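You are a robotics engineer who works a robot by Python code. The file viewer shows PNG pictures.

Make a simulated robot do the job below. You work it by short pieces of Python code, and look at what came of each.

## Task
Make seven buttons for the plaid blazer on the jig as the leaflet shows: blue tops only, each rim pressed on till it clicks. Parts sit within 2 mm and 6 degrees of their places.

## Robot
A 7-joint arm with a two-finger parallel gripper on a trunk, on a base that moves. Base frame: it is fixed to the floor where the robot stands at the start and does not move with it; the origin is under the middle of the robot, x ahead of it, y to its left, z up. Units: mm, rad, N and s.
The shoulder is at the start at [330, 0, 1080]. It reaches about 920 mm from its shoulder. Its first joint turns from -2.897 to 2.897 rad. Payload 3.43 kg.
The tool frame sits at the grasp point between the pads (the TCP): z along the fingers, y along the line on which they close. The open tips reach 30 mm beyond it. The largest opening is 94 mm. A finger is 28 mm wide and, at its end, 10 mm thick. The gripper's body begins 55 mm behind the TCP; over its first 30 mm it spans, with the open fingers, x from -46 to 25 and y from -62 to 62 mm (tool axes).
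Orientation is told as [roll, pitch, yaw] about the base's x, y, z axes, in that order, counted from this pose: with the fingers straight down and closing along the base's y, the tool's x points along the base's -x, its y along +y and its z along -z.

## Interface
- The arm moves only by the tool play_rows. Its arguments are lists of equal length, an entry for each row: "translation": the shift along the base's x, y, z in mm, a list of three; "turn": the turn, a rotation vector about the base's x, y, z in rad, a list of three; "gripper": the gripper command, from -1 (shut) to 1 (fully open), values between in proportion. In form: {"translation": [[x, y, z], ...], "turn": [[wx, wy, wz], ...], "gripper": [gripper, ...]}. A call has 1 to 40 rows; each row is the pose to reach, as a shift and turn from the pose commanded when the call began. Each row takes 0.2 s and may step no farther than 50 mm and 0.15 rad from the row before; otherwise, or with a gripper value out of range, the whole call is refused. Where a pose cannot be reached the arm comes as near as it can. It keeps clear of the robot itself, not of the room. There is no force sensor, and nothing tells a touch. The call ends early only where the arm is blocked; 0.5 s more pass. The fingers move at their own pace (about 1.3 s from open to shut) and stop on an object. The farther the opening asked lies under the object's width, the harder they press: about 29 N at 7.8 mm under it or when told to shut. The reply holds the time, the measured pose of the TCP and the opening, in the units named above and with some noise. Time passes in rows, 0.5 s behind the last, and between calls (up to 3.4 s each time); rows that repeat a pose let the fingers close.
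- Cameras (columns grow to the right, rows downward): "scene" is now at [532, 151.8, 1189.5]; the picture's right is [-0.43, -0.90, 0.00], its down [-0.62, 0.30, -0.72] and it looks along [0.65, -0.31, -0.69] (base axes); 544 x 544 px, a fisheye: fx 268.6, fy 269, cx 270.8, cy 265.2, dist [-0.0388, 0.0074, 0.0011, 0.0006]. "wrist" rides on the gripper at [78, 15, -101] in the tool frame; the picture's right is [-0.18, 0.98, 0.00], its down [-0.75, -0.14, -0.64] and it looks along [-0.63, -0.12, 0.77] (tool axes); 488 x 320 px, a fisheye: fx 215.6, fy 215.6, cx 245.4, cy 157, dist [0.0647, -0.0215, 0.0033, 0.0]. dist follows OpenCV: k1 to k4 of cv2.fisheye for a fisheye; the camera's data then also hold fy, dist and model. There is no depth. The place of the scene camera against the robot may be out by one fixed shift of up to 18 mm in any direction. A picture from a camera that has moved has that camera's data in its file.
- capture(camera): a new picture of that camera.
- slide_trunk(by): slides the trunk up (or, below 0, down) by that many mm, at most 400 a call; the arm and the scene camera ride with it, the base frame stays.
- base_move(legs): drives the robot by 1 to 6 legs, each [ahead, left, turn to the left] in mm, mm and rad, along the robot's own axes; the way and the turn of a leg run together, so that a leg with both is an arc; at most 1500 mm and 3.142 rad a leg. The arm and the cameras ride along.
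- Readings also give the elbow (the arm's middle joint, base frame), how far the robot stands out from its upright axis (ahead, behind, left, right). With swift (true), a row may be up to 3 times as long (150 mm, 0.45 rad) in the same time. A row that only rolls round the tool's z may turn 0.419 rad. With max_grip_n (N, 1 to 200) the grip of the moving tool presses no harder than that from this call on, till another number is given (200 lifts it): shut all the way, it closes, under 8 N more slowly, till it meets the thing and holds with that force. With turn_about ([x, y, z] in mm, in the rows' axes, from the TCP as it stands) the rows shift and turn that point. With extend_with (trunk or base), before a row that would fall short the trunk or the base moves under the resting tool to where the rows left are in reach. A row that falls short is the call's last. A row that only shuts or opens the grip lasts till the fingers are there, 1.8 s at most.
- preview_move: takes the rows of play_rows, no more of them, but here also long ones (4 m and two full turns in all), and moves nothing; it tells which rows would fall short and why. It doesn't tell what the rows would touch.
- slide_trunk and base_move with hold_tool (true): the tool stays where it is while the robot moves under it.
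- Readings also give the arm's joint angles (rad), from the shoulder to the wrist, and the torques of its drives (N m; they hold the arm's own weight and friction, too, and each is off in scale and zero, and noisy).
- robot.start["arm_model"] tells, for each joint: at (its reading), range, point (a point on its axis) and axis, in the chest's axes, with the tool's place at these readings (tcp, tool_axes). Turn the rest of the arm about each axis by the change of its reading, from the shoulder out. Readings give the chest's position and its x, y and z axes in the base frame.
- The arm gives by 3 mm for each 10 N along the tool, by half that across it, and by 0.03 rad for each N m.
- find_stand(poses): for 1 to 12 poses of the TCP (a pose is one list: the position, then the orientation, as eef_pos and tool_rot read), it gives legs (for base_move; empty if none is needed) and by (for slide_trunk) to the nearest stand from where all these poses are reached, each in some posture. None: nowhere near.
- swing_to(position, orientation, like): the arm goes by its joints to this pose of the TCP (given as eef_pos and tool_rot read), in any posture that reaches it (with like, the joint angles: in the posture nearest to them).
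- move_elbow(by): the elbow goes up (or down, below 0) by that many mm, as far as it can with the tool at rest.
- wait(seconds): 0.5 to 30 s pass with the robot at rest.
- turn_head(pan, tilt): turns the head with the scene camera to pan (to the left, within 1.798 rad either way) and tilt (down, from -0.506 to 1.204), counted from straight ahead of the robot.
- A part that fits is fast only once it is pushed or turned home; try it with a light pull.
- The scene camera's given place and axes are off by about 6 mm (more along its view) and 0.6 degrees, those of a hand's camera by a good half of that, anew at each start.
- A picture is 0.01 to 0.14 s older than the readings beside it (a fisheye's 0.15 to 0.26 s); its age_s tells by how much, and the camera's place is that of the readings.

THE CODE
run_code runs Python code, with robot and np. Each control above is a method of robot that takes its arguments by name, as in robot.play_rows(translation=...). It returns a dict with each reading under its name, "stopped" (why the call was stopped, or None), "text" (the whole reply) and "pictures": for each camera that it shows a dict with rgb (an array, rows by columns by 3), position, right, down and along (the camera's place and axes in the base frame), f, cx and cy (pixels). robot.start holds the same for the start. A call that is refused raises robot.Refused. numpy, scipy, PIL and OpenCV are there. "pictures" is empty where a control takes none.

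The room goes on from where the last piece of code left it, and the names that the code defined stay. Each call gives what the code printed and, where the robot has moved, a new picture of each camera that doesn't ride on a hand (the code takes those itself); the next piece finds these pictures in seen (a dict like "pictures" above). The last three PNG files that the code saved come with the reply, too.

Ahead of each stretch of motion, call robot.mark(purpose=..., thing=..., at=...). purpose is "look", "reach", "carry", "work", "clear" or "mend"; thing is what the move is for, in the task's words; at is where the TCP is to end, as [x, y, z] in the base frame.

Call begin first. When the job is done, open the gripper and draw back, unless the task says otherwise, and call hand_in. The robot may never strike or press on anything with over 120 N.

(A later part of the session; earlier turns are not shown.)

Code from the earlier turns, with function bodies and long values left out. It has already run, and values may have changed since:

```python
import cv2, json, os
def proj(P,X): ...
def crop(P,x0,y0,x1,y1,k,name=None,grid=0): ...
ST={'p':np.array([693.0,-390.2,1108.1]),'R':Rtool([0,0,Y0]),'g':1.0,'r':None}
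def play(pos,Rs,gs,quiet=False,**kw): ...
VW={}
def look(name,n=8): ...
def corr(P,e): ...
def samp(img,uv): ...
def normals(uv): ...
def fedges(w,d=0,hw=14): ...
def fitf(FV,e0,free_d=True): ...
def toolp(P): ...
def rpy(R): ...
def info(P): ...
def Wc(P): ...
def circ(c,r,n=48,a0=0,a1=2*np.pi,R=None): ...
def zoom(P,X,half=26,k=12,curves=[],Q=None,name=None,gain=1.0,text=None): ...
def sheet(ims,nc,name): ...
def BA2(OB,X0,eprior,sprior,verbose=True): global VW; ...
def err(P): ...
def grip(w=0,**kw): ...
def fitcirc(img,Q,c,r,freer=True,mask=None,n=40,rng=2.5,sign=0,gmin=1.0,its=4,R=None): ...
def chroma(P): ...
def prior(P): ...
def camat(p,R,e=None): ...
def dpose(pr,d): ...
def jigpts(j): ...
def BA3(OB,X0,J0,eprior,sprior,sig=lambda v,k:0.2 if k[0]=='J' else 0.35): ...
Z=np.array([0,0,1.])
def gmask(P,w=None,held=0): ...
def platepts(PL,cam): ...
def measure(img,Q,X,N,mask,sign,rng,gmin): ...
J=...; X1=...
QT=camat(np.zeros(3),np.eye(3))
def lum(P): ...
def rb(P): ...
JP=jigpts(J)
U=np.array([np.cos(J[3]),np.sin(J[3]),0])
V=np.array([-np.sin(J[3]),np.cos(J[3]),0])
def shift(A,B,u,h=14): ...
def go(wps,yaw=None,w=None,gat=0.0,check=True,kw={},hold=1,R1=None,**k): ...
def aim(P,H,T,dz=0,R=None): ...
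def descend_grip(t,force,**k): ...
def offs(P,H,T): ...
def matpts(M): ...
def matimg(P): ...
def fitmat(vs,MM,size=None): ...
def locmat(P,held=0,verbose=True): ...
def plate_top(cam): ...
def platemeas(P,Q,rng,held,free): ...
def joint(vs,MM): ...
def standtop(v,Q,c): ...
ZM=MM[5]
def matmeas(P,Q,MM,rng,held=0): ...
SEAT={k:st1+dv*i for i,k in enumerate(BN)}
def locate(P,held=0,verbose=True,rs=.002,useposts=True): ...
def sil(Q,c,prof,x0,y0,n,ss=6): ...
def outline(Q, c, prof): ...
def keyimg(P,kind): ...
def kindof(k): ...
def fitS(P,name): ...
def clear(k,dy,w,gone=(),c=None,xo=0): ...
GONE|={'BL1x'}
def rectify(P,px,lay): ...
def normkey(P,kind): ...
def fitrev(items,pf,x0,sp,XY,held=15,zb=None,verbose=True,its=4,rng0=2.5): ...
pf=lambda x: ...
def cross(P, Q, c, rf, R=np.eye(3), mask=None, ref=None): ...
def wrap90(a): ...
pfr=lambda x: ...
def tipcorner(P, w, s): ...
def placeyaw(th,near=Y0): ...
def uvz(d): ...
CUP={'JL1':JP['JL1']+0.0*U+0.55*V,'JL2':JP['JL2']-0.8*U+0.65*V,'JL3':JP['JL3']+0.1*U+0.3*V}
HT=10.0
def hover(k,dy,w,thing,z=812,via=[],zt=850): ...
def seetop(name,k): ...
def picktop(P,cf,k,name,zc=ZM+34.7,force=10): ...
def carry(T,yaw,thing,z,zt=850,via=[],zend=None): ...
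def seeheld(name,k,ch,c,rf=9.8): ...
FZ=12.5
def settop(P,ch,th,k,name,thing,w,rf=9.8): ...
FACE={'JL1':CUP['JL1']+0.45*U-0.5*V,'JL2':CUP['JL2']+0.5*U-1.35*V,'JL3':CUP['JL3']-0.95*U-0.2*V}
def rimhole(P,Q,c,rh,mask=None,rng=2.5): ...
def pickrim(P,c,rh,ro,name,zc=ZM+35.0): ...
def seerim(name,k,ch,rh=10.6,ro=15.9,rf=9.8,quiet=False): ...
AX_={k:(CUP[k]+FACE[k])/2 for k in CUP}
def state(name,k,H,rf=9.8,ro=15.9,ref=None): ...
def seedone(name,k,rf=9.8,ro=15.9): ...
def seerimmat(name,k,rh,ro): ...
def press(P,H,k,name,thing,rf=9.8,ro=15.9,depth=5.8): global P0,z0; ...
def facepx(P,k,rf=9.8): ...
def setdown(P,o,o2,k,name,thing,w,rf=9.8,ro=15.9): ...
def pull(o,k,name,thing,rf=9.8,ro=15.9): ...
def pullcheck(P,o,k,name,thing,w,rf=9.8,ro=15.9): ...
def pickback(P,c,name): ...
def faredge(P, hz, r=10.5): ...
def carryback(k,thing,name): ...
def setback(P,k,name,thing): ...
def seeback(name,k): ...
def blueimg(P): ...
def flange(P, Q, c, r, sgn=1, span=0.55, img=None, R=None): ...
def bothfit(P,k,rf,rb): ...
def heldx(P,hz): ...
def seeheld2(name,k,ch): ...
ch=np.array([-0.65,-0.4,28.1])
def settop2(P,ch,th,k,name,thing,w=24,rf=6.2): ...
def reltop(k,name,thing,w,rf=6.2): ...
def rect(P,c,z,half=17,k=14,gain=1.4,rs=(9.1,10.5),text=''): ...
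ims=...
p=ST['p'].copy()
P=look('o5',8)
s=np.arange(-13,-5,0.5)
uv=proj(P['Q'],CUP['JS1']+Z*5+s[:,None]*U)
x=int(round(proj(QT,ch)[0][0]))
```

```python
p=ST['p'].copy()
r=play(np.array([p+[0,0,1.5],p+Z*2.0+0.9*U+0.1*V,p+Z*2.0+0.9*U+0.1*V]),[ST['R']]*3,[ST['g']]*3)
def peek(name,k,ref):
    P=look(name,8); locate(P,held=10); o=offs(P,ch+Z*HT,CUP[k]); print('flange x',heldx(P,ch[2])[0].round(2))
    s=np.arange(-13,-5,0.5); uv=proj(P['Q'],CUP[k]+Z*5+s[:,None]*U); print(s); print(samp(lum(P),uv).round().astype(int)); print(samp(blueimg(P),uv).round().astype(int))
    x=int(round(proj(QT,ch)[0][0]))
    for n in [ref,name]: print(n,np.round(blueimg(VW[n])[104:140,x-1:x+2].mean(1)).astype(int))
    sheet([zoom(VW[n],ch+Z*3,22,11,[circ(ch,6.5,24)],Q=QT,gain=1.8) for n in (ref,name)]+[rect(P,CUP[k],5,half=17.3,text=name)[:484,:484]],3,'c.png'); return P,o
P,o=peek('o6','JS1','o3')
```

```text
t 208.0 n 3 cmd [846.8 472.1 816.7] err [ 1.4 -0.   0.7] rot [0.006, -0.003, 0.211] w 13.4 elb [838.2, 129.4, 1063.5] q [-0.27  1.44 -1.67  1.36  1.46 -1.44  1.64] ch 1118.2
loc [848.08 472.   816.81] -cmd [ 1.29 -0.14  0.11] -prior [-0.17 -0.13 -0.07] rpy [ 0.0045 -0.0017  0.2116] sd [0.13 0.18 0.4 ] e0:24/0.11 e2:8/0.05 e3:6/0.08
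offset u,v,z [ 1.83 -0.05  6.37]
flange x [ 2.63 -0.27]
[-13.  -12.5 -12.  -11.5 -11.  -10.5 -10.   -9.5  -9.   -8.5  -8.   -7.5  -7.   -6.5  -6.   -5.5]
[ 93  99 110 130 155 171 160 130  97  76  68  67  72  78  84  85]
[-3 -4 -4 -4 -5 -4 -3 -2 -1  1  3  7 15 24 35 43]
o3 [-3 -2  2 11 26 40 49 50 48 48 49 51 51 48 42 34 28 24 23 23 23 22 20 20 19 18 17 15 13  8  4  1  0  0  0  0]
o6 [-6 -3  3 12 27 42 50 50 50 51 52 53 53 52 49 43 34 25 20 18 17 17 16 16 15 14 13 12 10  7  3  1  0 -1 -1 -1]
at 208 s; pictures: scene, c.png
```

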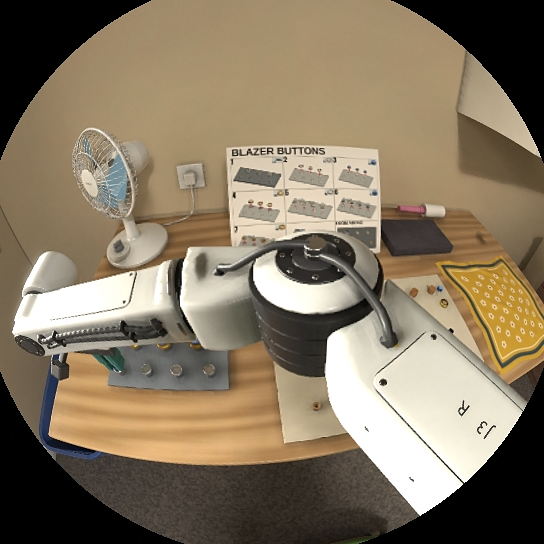

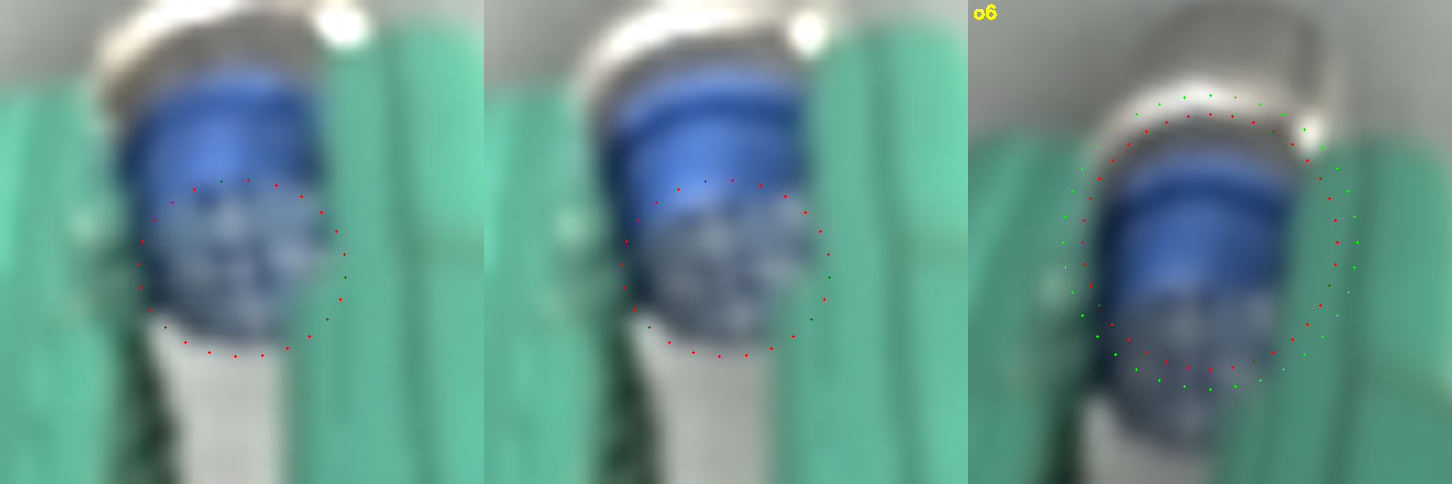

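```python
p=ST['p'].copy(); t=p-0.3*U+0.05*V-Z*4.0
robot.mark(purpose='mend',thing='first small blue top',at=np.round(t).tolist())
r=play(np.array([p-0.3*U-Z*1.6,t+Z*0.9,t+Z*0.15,t,t]),[ST['R']]*5,[ST['g']]*5)
P,o=peek('o7','JS1','o3')
```

```text
t 209.0 n 5 cmd [846.5 472.1 812.7] err [0.4 0.1 1.5] rot [0.006, -0.003, 0.211] w 13.4 elb [838.2, 130.5, 1065.9] q [-0.27  1.44 -1.67  1.36  1.46 -1.44  1.64] ch 1118.3
loc [847.6  472.17 813.31] -cmd [1.11 0.04 0.61] -prior [ 0.7   0.02 -0.46] rpy [ 0.0046 -0.0016  0.2121] sd [0.13 0.18 0.4 ] e0:24/0.10 e2:8/0.06 e3:6/0.11
offset u,v,z [1.39 0.22 2.87]
flange x [ 0.28 -0.21]
[-13.  -12.5 -12.  -11.5 -11.  -10.5 -10.   -9.5  -9.   -8.5  -8.   -7.5  -7.   -6.5  -6.   -5.5]
[ 90  98 111 129 150 167 171 155 121  92  79  76  72  64  59  61]
[-5 -6 -7 -7 -7 -6 -3  3 14 27 40 49 53 55 54 54]
o3 [-3 -2  2 11 26 40 49 50 48 48 49 51 51 48 42 34 28 24 23 23 23 22 20 20 19 18 17 15 13  8  4  1  0  0  0  0]
o7 [-7 -7 -3  9 28 46 53 52 51 51 53 53 53 52 49 43 34 25 20 18 17 17 16 16 15 14 13 12 10  7  3  1 -1 -1 -1 -1]
at 209 s; pictures: scene, c.png
```

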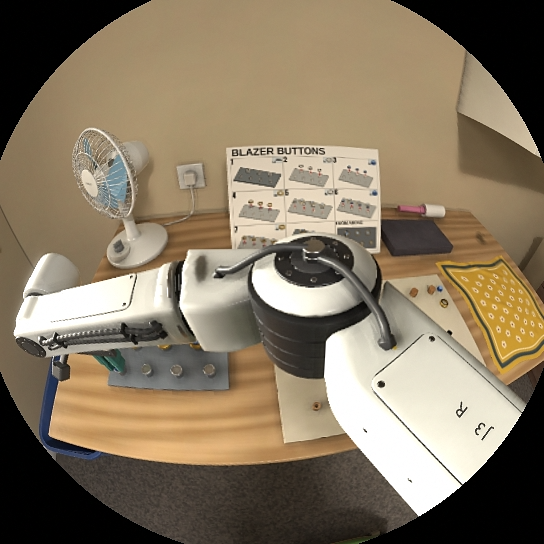

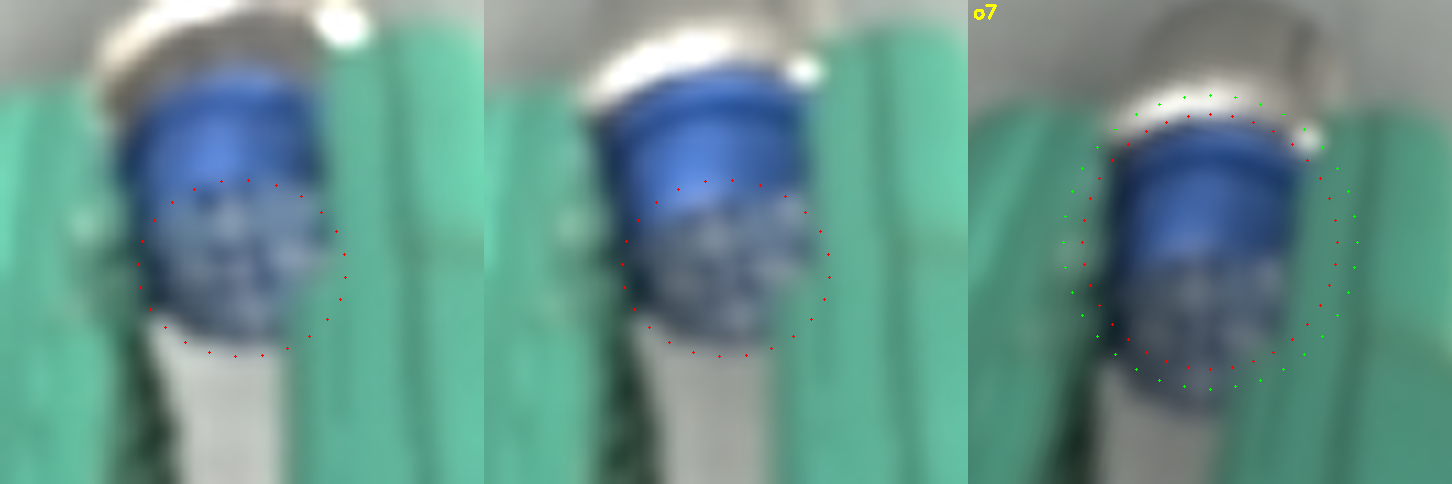

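```python
im=reltop('JS1','o8','first small blue top',26); P=VW['o8b']
s=np.arange(-13,-5,0.5); uv=proj(P['Q'],CUP['JS1']+Z*5+s[:,None]*U); print(s); print(samp(lum(P),uv).round().astype(int)); print(samp(blueimg(P),uv).round().astype(int))
sheet([im,rect(P,CUP['JS1'],5,half=18,k=16,text='lip plane'),rect(P,CUP['JS1'],12.5,half=18,k=16,rs=(6.5,),text='face plane')],3,'c.png')
```

```text
t 209.8 n 1 cmd [846.5 472.1 812.7] err [ 1.4  1.1 -1.1] rot [0.004, -0.003, 0.211] w 26.3 elb [839.7, 130.7, 1066.9] q [-0.27  1.44 -1.67  1.36  1.46 -1.44  1.64] ch 1118.2
loc [847.67 472.44 812.45] -cmd [ 1.19  0.31 -0.25] -prior [-0.27 -0.75  0.02] rpy [ 0.0024 -0.0013  0.2124] sd [0.13 0.18 0.4 ] e0:24/0.09 e2:8/0.06 e3:5/0.04
released: face [ 0.15  0.04 12.5 ] angle 1.1 0.029
[-13.  -12.5 -12.  -11.5 -11.  -10.5 -10.   -9.5  -9.   -8.5  -8.   -7.5  -7.   -6.5  -6.   -5.5]
[ 88  94 101 116 140 163 170 147 107  72  59  63  69  75  79  82]
[-5 -5 -6 -6 -7 -6 -3  2 11 23 36 47 55 59 62 64]
at 210 s; pictures: scene, c.png
```

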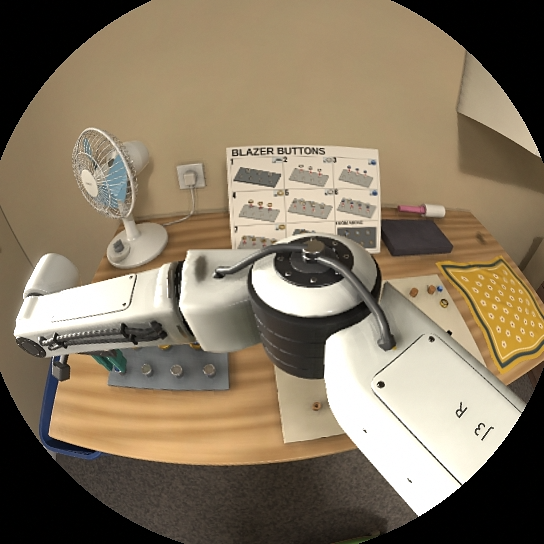

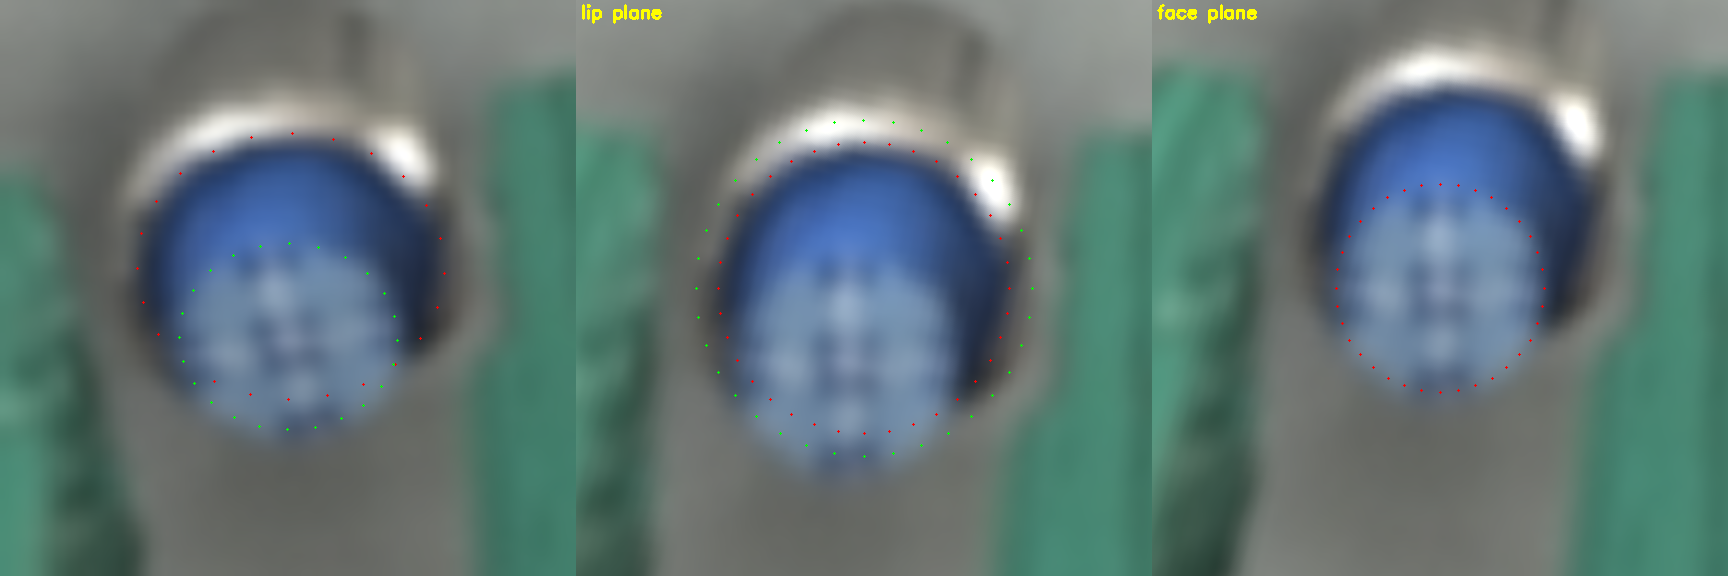

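```python
AX_['JS1']=(CUP['JS1']+FACE['JS1'])/2+0.05*U; print(uvz(AX_['JS1']-JP['JS1']))
X1['TS2'][:2]=[1162,-265.5]; print(clear('TS2',1.44,26))
r=hover('TS2',1.44,None,'second small blue top',z=814)
if r: P,cf,th=seetop('p1','TS2')
```

```text
[0.02 0.55 0.  ]
(np.float64(10.299169520472091), 'P7')
t 215.0 n 25 cmd [1162.  -265.5  814. ] err [ 1.  -1.  -0.2] rot [0.002, -0.002, 1.647] w 26.3 elb [824.1, -295.7, 1083.0] q [ 0.96  1.5  -1.76  1.14  1.59 -1.37 -1.25] ch 1115.7
pose-cmd [ 1.83 -0.8  -0.59] face [1161.01 -263.88  764.3 ] from map [-1.   1.6  0. ] angle -8.0 0.04
at 215 s; pictures: scene, a.png, b.png
```

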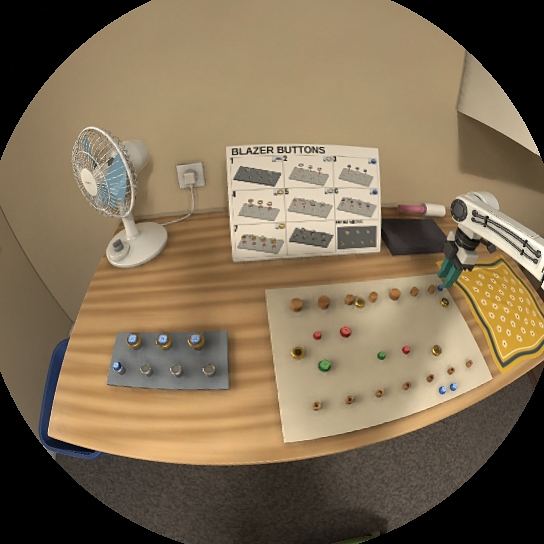

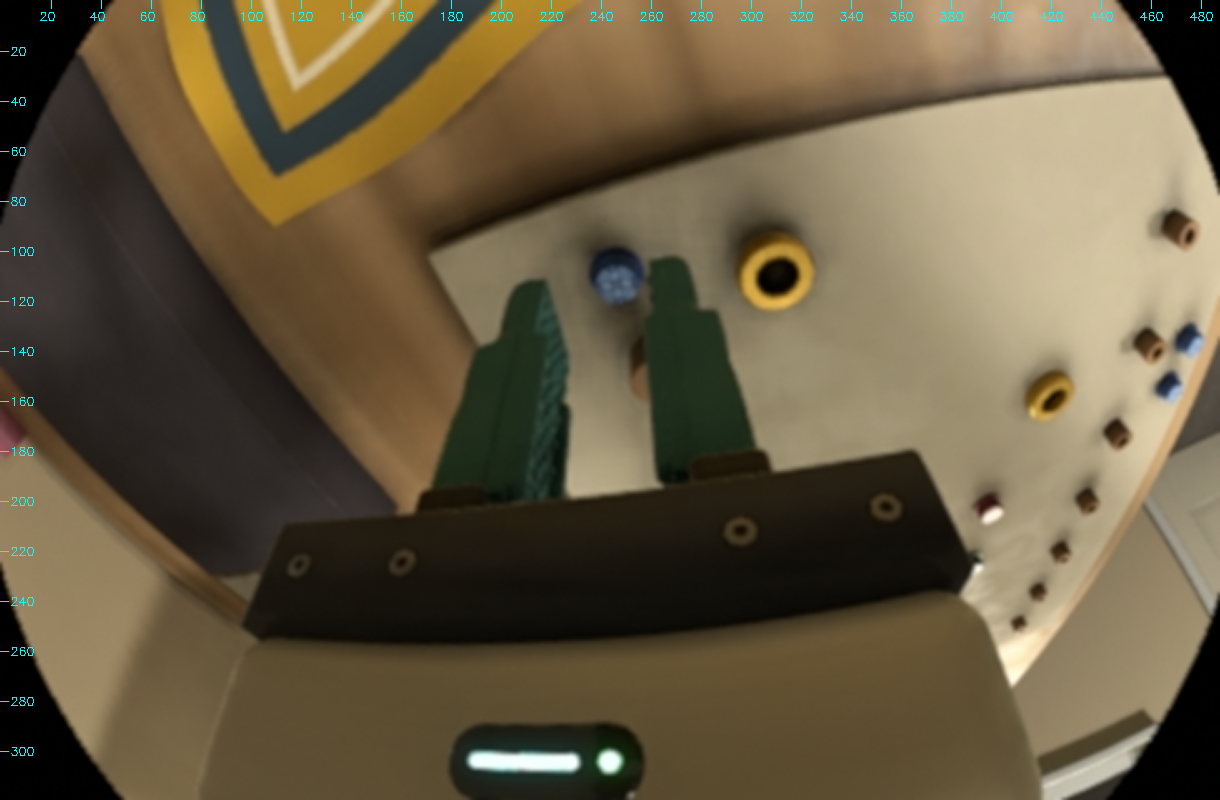

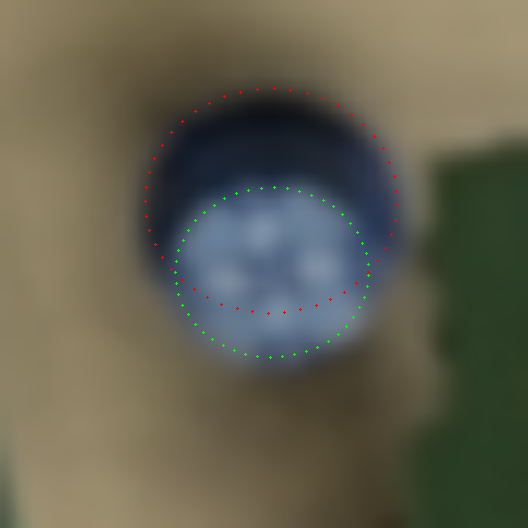

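```python
def picktop2(P,cf,k,name,zc=ZM+37.8):
    t=aim(P,np.array([0,-0.4,28]),cf); t[2]=zc
    r=descend_grip(t,10,dec=7)
    P=look(name,8); pg,Rg=prior(P); hz=(pg[2]*2+ST['p'][2]-0.5)/3-(ZM+HT); xs,m=heldx(P,hz)
    ch=np.array([(xs[0]+1.1+xs[1]+0.7)/2,-0.4,hz]); print('pose-cmd',(pg-ST['p']).round(2),'flange x',xs.round(2),'ch',ch.round(2),'w',r['gripper_width'])
    sheet([zoom(P,ch,26,12,[circ(ch+Z*(HT-0.9),8.6),circ(ch,6.5),m],Q=QT,gain=1.7),zoom(P,ch,26,12,Q=QT,gain=1.7)],2,'b.png'); return ch
thw=th; ch=picktop2(P,cf,'TS2','p2',zc=ZM+37.8); theta=wrap90(rpy(ST['R'])[2]-thw); print('theta pre',np.degrees(theta))
```

```text
t 217.6 n 6 cmd [1158.8 -263.1  792.1] err [ 0.5 -0.8 -0.1] rot [0.002, -0.002, 1.647] w 13.3 elb [824.6, -293.2, 1069.6] q [ 0.96  1.47 -1.77  1.14  1.56 -1.35 -1.24] ch 1115.7
pose-cmd [ 1.52 -0.14  0.03] flange x [-0.45 -0.27] ch [ 0.54 -0.4  27.65] w 13.3
theta pre -0.20270178999765331
at 218 s; pictures: scene, b.png
```

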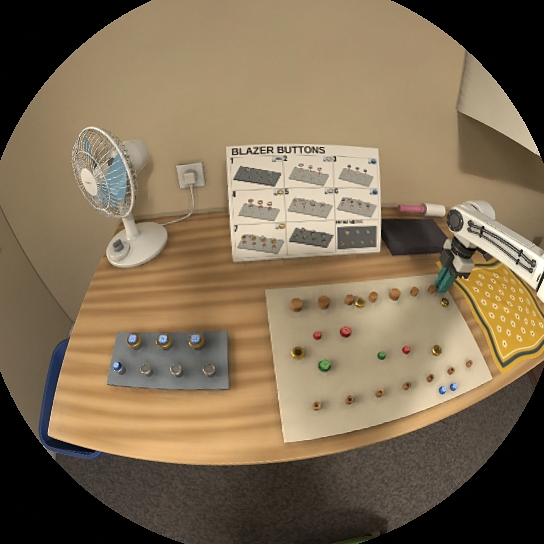

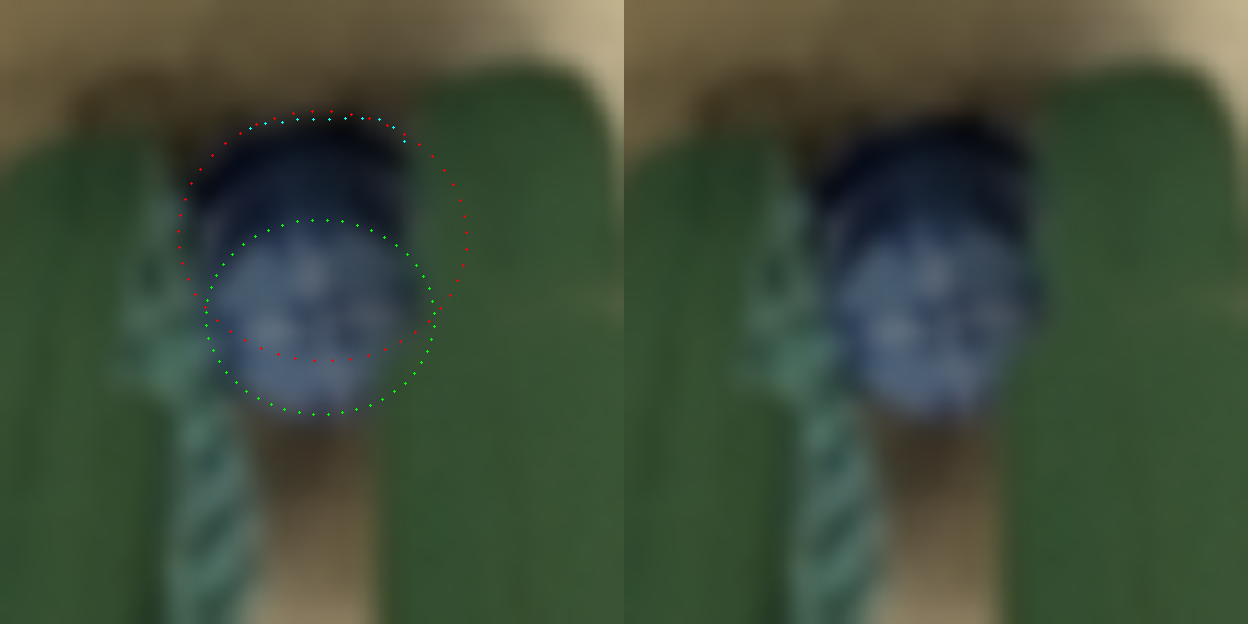

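```python
GONE.add('TS2'); k='JS2'; ch[0]=0.4
r=carry(CUP[k]+(ch[0]-0.8)*U+0.3*V,placeyaw(theta),'second small blue top',772.34+ch[2]+HT+12.5,zt=852,zend=812)
if r: P=seeheld2('p3',k,ch)
def edges(n,ch):
    x=int(round(proj(QT,ch)[0][0])); print(n,np.round(blueimg(VW[n])[104:140,x-1:x+2].mean(1)).astype(int)); print(n,np.round(lum(VW[n])[104:140,x-1:x+2].mean(1)).astype(int))
edges('o3',ch); edges('p3',ch)
```

```text
t 222.9 n 25 cmd [860.4 408.8 822.5] err [1.  0.  0.1] rot [0.004, 0.0, 0.217] w 13.3 elb [871.9, 65.1, 1076.1] q [-0.08  1.47 -1.71  1.61  1.46 -1.44  1.69] ch 1116.8
loc [861.63 409.23 822.28] -cmd [ 1.21  0.47 -0.21] -prior [ 0.21  0.2  -0.04] rpy [0.0027 0.0001 0.2187] sd [0.09 0.29 0.18] e0:24/0.08 e1:1/0.11 e2:9/0.07 e3:14/0.06
flange x [-0.89 -0.21]
offset u,v,z [ 0.48  0.2  12.28]
o3 [-3 -2  2 11 25 40 49 51 50 50 51 53 54 51 43 34 27 23 21 22 22 21 19 19 18 17 17 16 13  8  4  1 -1 -1  0  0]
o3 [ 69  67  69  72  77  78  70  64  66  71  74  76  77  75  70  68  74  80  81  75  65  63  68  65  64  67  67  62  61  79  98 105 106 104 105 106]
p3 [-4 -3  3 14 28 41 49 52 53 53 55 55 53 49 41 33 27 24 23 23 23 23 21 20 20 19 19 18 14  9  4  1  0 -1 -1 -1]
p3 [77 77 76 76 74 69 66 69 75 77 78 78 78 74 70 74 83 89 87 78 66 65 68 66 68 73 72 66 66 81 95 98 97 97 98 99]
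at 223 s; pictures: scene, c.png
```

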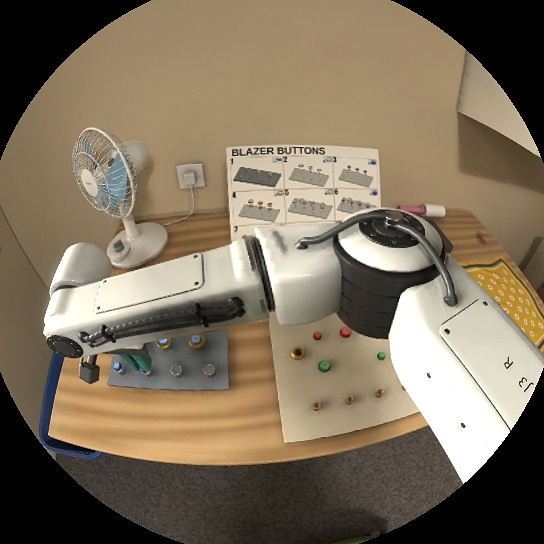

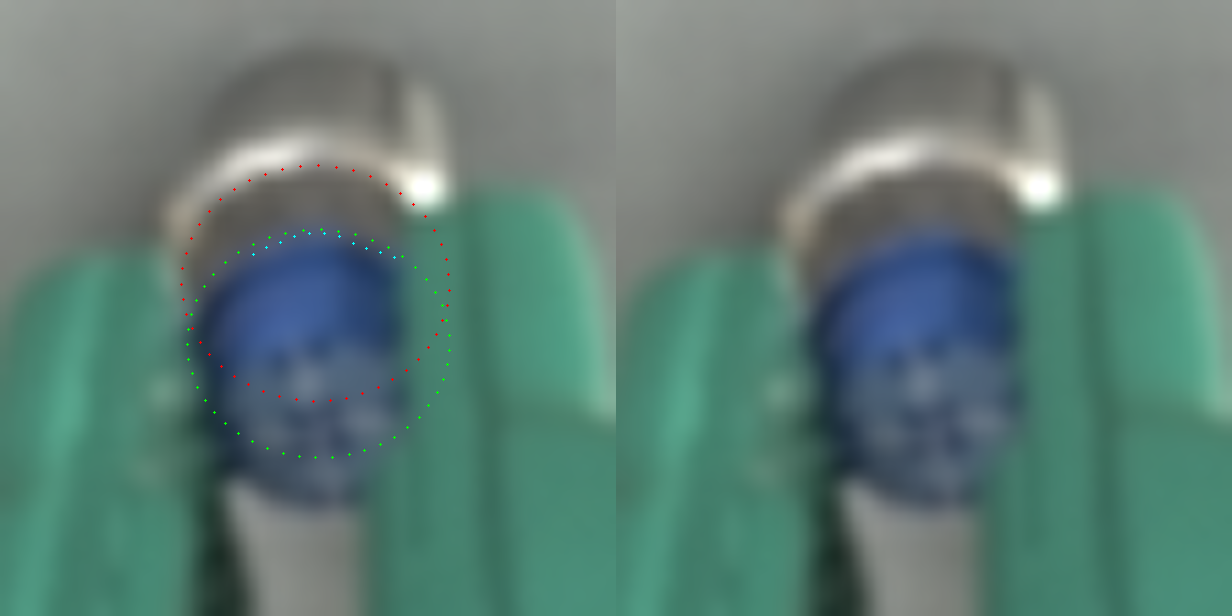

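```python
def settop2(P,ch,th,k,name,thing,w=26,rf=6.2):
    c=CUP[k]; ycur=rpy(P['pose'][1])[2]; dy=wrap90(J[3]+th-ycur); dy=dy if abs(dy)>0.02 else 0
    t=aim(P,ch+Z*HT,c+0.1*U+0.1*V,FZ-HT-0.1)
    r=go([t],yaw=(rpy(ST['R'])[2]+dy) if dy else None,vmax=5,dec=3,acc=8,hold=2)
    P1=look(name+'a',6); p,R=locate(P1,held=10); o=offs(P1,ch+Z*HT,c); sl=shift(P,P1,(241,122),7)[0]; print('slip px',sl.round(2),'flange x',heldx(P1,ch[2])[0].round(2))
    ims=[rect(P1,c,5,half=18,k=16,text='held')]
    if o[2]<3.3 and np.hypot(o[0],o[1])<0.9 and np.linalg.norm(sl)<0.6:
        reltop(k,name,thing,w); P1=VW[name+'b']
        ims+=[rect(P1,c,5,half=18,k=16,text='lip plane'),rect(P1,c,12.5,half=18,k=16,rs=(6.5,),text='face plane')]
        s=np.arange(-13,-5,0.5); uv=proj(P1['Q'],c+Z*5+s[:,None]*U); print(samp(lum(P1),uv).round().astype(int)); print(samp(blueimg(P1),uv).round().astype(int))
    else: print('NOT RELEASED')
    sheet(ims,3,'c.png'); return P1
ch[0]=0.35
P=settop2(P,ch,theta,'JS2','p4','second small blue top',w=26)
```

```text
t 224.2 n 6 cmd [860.  408.6 812.6] err [0.3 0.6 0.2] rot [0.004, -0.001, 0.218] w 13.3 elb [875.0, 66.3, 1069.9] q [-0.08  1.45 -1.72  1.61  1.44 -1.43  1.69] ch 1116.8
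loc [861.27 408.63 812.41] -cmd [ 1.25  0.07 -0.2 ] -prior [ 0.48 -0.01 -0.34] rpy [ 0.004  -0.      0.2185] sd [0.09 0.29 0.18] e0:24/0.11 e2:8/0.07 e3:13/0.05
offset u,v,z [ 0.06 -0.25  2.41]
slip px [-0.1   0.05] flange x [-0.16 -0.62]
t 225.2 n 1 cmd [860.  408.6 812.6] err [ 0.4  0.7 -0.2] rot [0.004, 0.0, 0.218] w 26.3 elb [871.1, 68.8, 1070.9] q [-0.08  1.45 -1.72  1.61  1.44 -1.43  1.69] ch 1116.8
loc [861.32 408.76 811.98] -cmd [ 1.3   0.2  -0.63] -prior [ 0.44  0.02 -0.36] rpy [0.0041 0.0002 0.2185] sd [0.08 0.29 0.18] e0:24/0.11 e2:8/0.07 e3:13/0.07
released: face [-0.21 -0.09 12.5 ] angle 0.1 0.035
[ 92 104 124 151 175 182 161 122  84  65  63  67  72  74  77  79]
[-7 -7 -8 -8 -6 -3  3 12 24 37 47 53 57 58 59 61]
at 225 s; pictures: scene, c.png
```

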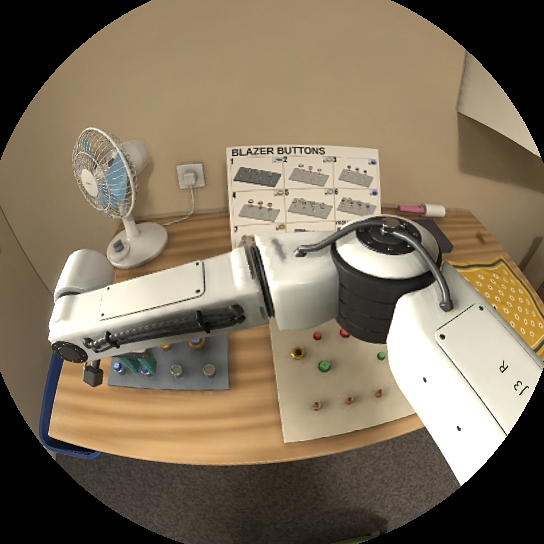

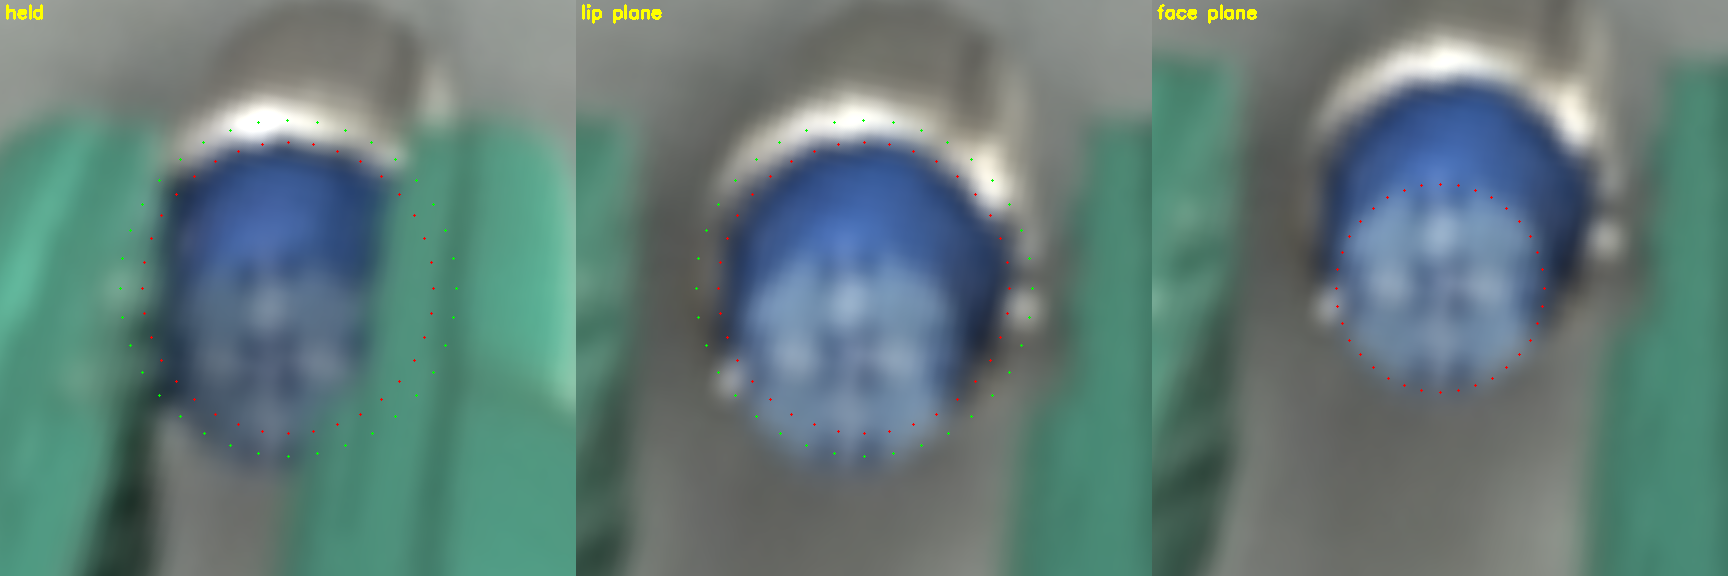

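```python
AX_['JS2']=CUP['JS2']-0.3*U-0.05*V
X1['TS3'][:2]=[870.1,-187.9]; X1['TS4'][:2]=[874.6,-219.5]
for k_ in ['BS1','BS2','BS3','BS4']: print(k_,X1[k_].round(1),SEAT[k_].round(1))
print([(round(d,2),clear('TS3',d,26)) for d in (1.25,1.3,1.35,1.4,1.49)])
r=hover('TS3',1.35,None,'third small blue top',z=814,via=[[895,60,850]])
if r: P,cf,th=seetop('q1','TS3')
```

```text
BS1 [885.7 -98.6 768.7] [885.7 -98.6 766. ]
BS2 [ 899.  -159.3  768.7] [ 899.  -159.3  766. ]
BS3 [ 912.3 -220.   768.7] [ 912.3 -220.   766. ]
BS4 [ 925.6 -280.7  768.7] [ 925.6 -280.7  766. ]
[(1.25, (np.float64(8.876309547720567), 'TS4')), (1.3, (np.float64(9.476798743686345), 'BS2')), (1.35, (np.float64(8.47466683153728), 'BS2')), (1.4, (np.float64(7.589387152130121), 'BS2')), (1.49, (np.float64(6.369261587086187), 'BS2'))]
t 229.5 n 21 cmd [ 870.1 -187.9  814. ] err [ 0.1  0.8 -0.4] rot [0.001, 0.002, 1.555] w 26.3 elb [652.3, -423.0, 1144.7] q [ 1.53  1.69 -2.    2.45  1.31 -1.21 -0.41] ch 1116.8
pose-cmd [ 1.35  0.4  -0.25] face [ 870.28 -184.72  764.3 ] from map [0.2 3.2 0. ] angle -6.5 0.046
at 230 s; pictures: scene, a.png, b.png
```

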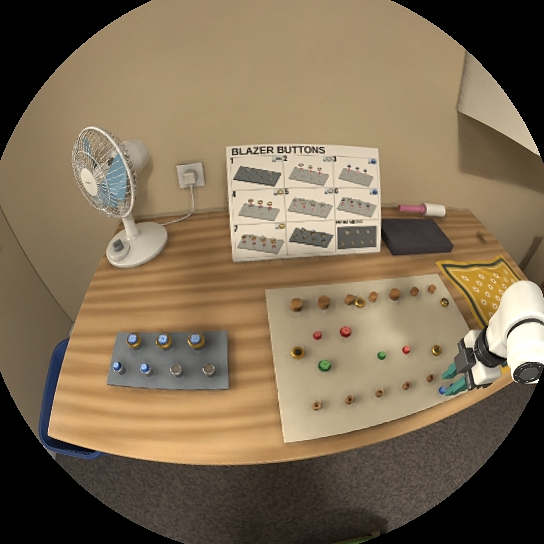

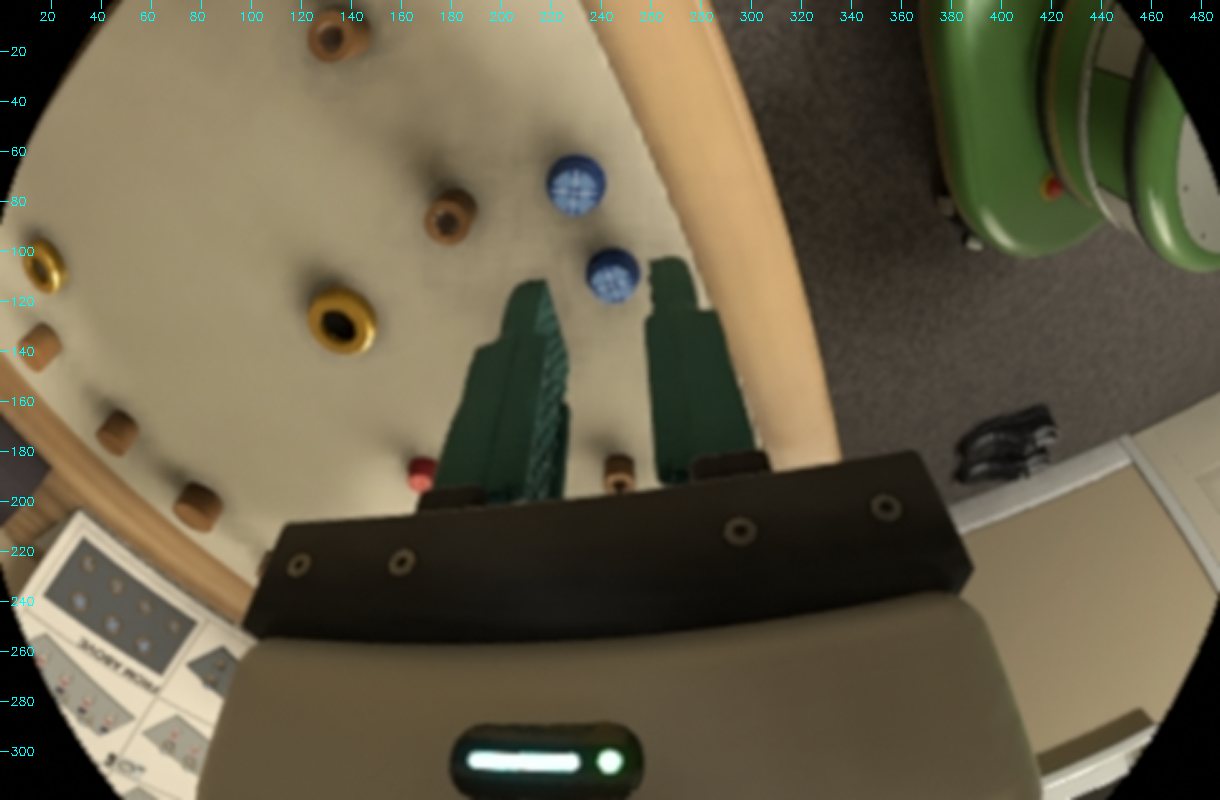

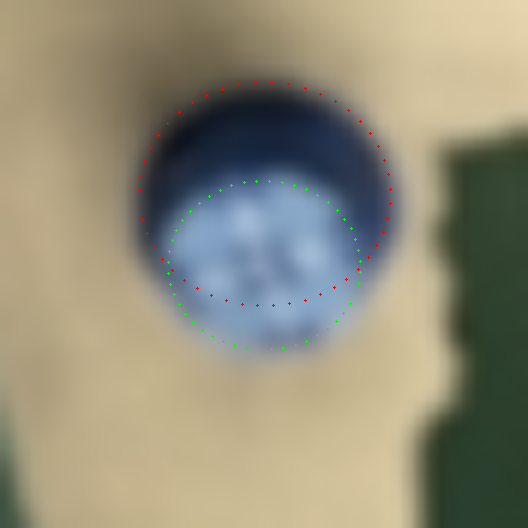

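```python
thw=J[3]+np.radians(-5.9); ch=picktop2(P,cf,'TS3','q2',zc=ZM+37.8); theta=wrap90(rpy(ST['R'])[2]-thw); print('theta pre',np.degrees(theta)); crop(VW['q2'],0,0,488,320,2.5,'a.png',20)
```

```text
t 232.0 n 6 cmd [ 868.5 -185.1  792.1] err [-0.   0.1  0. ] rot [0.001, 0.002, 1.555] w 13.1 elb [655.0, -422.1, 1127.7] q [ 1.52  1.64 -2.05  2.43  1.24 -1.21 -0.4 ] ch 1116.8
pose-cmd [1.17 0.06 0.36] flange x [-0.07 -0.2 ] ch [ 0.77 -0.4  27.87] w 13.1
theta pre -7.423207971844925
at 232 s; pictures: scene, b.png, a.png
```

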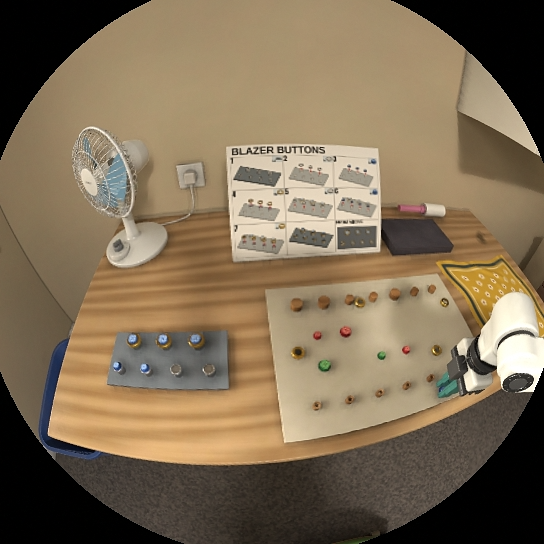

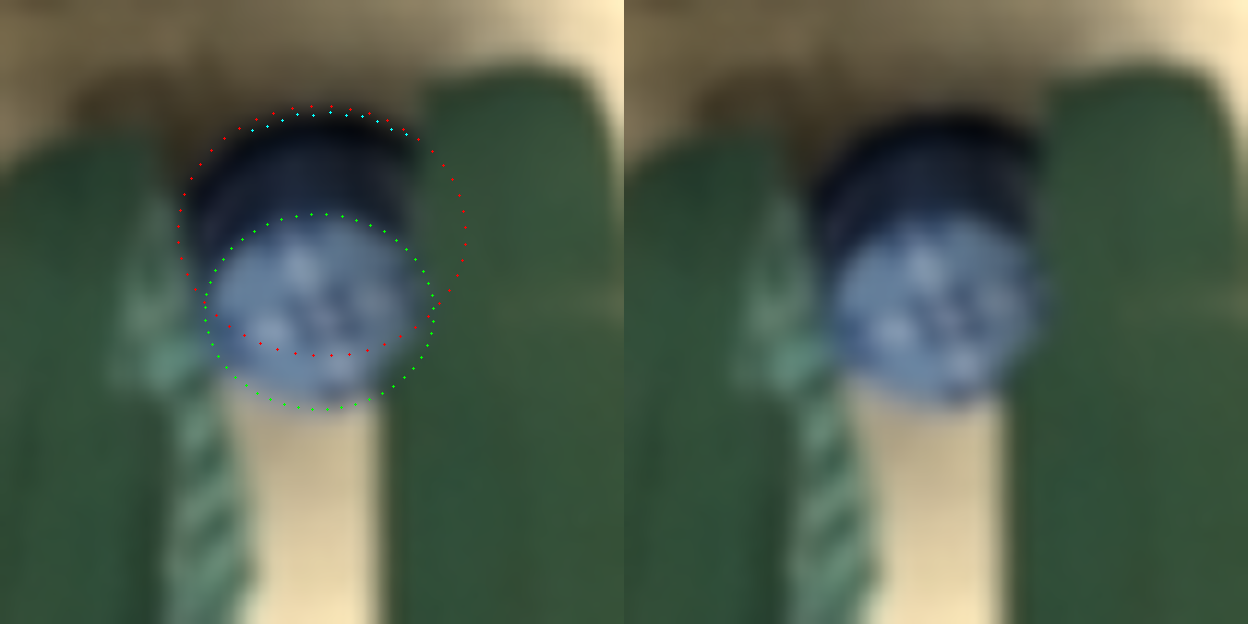

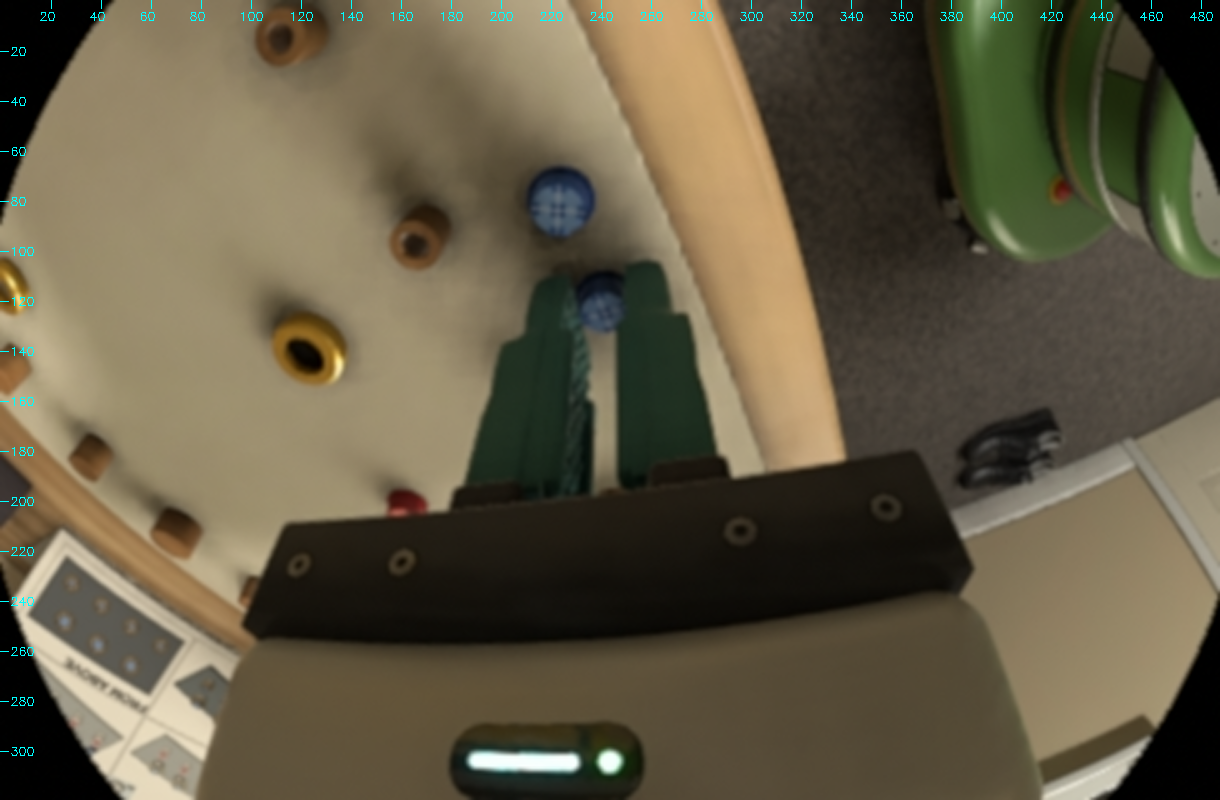

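```python
c3,t3,a3=cross(VW['q2'],QT,ch,5.6); print('in-hand cross',c3.round(2),np.degrees(t3).round(1),a3.round(3))
GONE.add('TS3'); k='JS3'; ch[0]=0.65
r=carry(CUP[k]+(ch[0]-0.8)*U+0.3*V,placeyaw(theta),'third small blue top',772.34+ch[2]+HT+12.5,zt=852,zend=812,via=[[890,0,852]])
if r: P=seeheld2('q3',k,ch); edges('p3',ch); edges('q3',ch)
```

```text
in-hand cross [ 0.59 -0.48 27.87] -9.6 0.02
t 236.5 n 22 cmd [874.5 346.3 822.7] err [ 0.2  0.1 -0.4] rot [0.004, 0.006, 0.089] w 13.1 elb [892.1, 3.0, 1068.8] q [ 0.1   1.47 -1.72  1.8   1.44 -1.45  1.84] ch 1114.9
loc [875.13 346.07 822.29] -cmd [ 0.65 -0.19 -0.42] -prior [ 0.48 -0.19 -0.01] rpy [0.004  0.0031 0.0889] sd [0.13 0.28 0.13] e0:24/0.10 e1:5/0.17 e2:6/0.04 e3:10/0.04
flange x [-0.58  0.17]
offset u,v,z [-0.35 -0.18 12.08]
p3 [-4 -3  3 14 28 41 49 52 53 53 55 55 53 49 41 33 27 24 23 23 23 23 21 20 20 19 19 18 14  9  4  1  0 -1 -1 -1]
p3 [77 77 76 76 74 69 66 69 75 77 78 78 78 74 70 74 83 89 87 78 66 65 68 66 68 73 72 66 66 81 95 98 97 97 98 99]
q3 [-7 -4  2 15 30 42 47 48 49 51 51 51 48 43 36 30 25 23 21 20 19 18 17 17 16 16 15 13  9  5  1 -1 -1 -1 -1 -1]
q3 [83 86 87 86 76 63 60 69 75 76 76 75 75 73 72 76 83 85 80 71 67 67 60 58 62 63 59 55 66 86 98 99 96 96 97 97]
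at 237 s; pictures: scene, c.png
```

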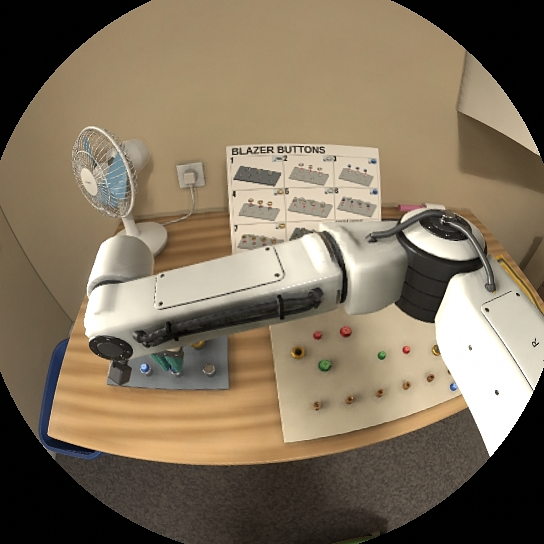

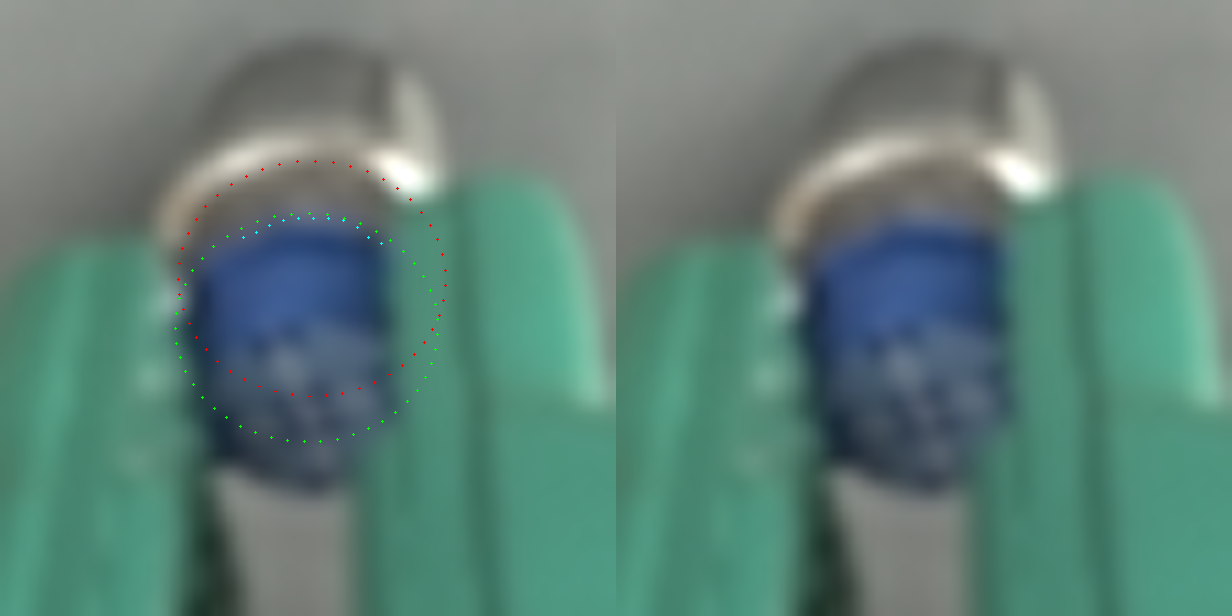

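```python
ch[0]=0.88
P=settop2(P,ch,theta,'JS3','q4','third small blue top',w=26)
```

```text
t 237.8 n 6 cmd [875.1 346.7 813. ] err [ 0.6 -0.1 -0.1] rot [0.006, 0.004, 0.089] w 13.1 elb [894.7, 5.6, 1062.4] q [ 0.1   1.45 -1.73  1.79  1.42 -1.44  1.83] ch 1114.9
loc [876.04 346.68 813.23] -cmd [0.96 0.03 0.2 ] -prior [ 0.81 -0.01  0.11] rpy [0.0054 0.0025 0.0893] sd [0.12 0.29 0.13] e0:24/0.04 e1:3/0.15 e2:5/0.05 e3:9/0.10
offset u,v,z [0.48 0.3  3.02]
slip px [-0.    0.04] flange x [0.66 0.1 ]
t 238.8 n 1 cmd [875.1 346.7 813. ] err [ 0.7  0.3 -0.5] rot [-0.003, 0.003, 0.088] w 26.3 elb [889.4, 8.7, 1067.7] q [ 0.09  1.45 -1.73  1.78  1.42 -1.45  1.83] ch 1114.9
loc [876.16 347.1  812.64] -cmd [ 1.08  0.45 -0.39] -prior [ 0.08 -0.35  0.05] rpy [-0.0035  0.0026  0.0896] sd [0.12 0.28 0.14] e0:24/0.07 e1:3/0.12 e2:3/0.06 e3:9/0.05
released: face [ 0.29  0.47 12.5 ] angle -0.4 0.028
[ 82  89 100 119 142 160 161 142 106  73  56  55  61  66  70  74]
[-5 -6 -6 -7 -7 -6 -3  3 11 21 31 40 46 50 52 55]
at 239 s; pictures: scene, c.png
```

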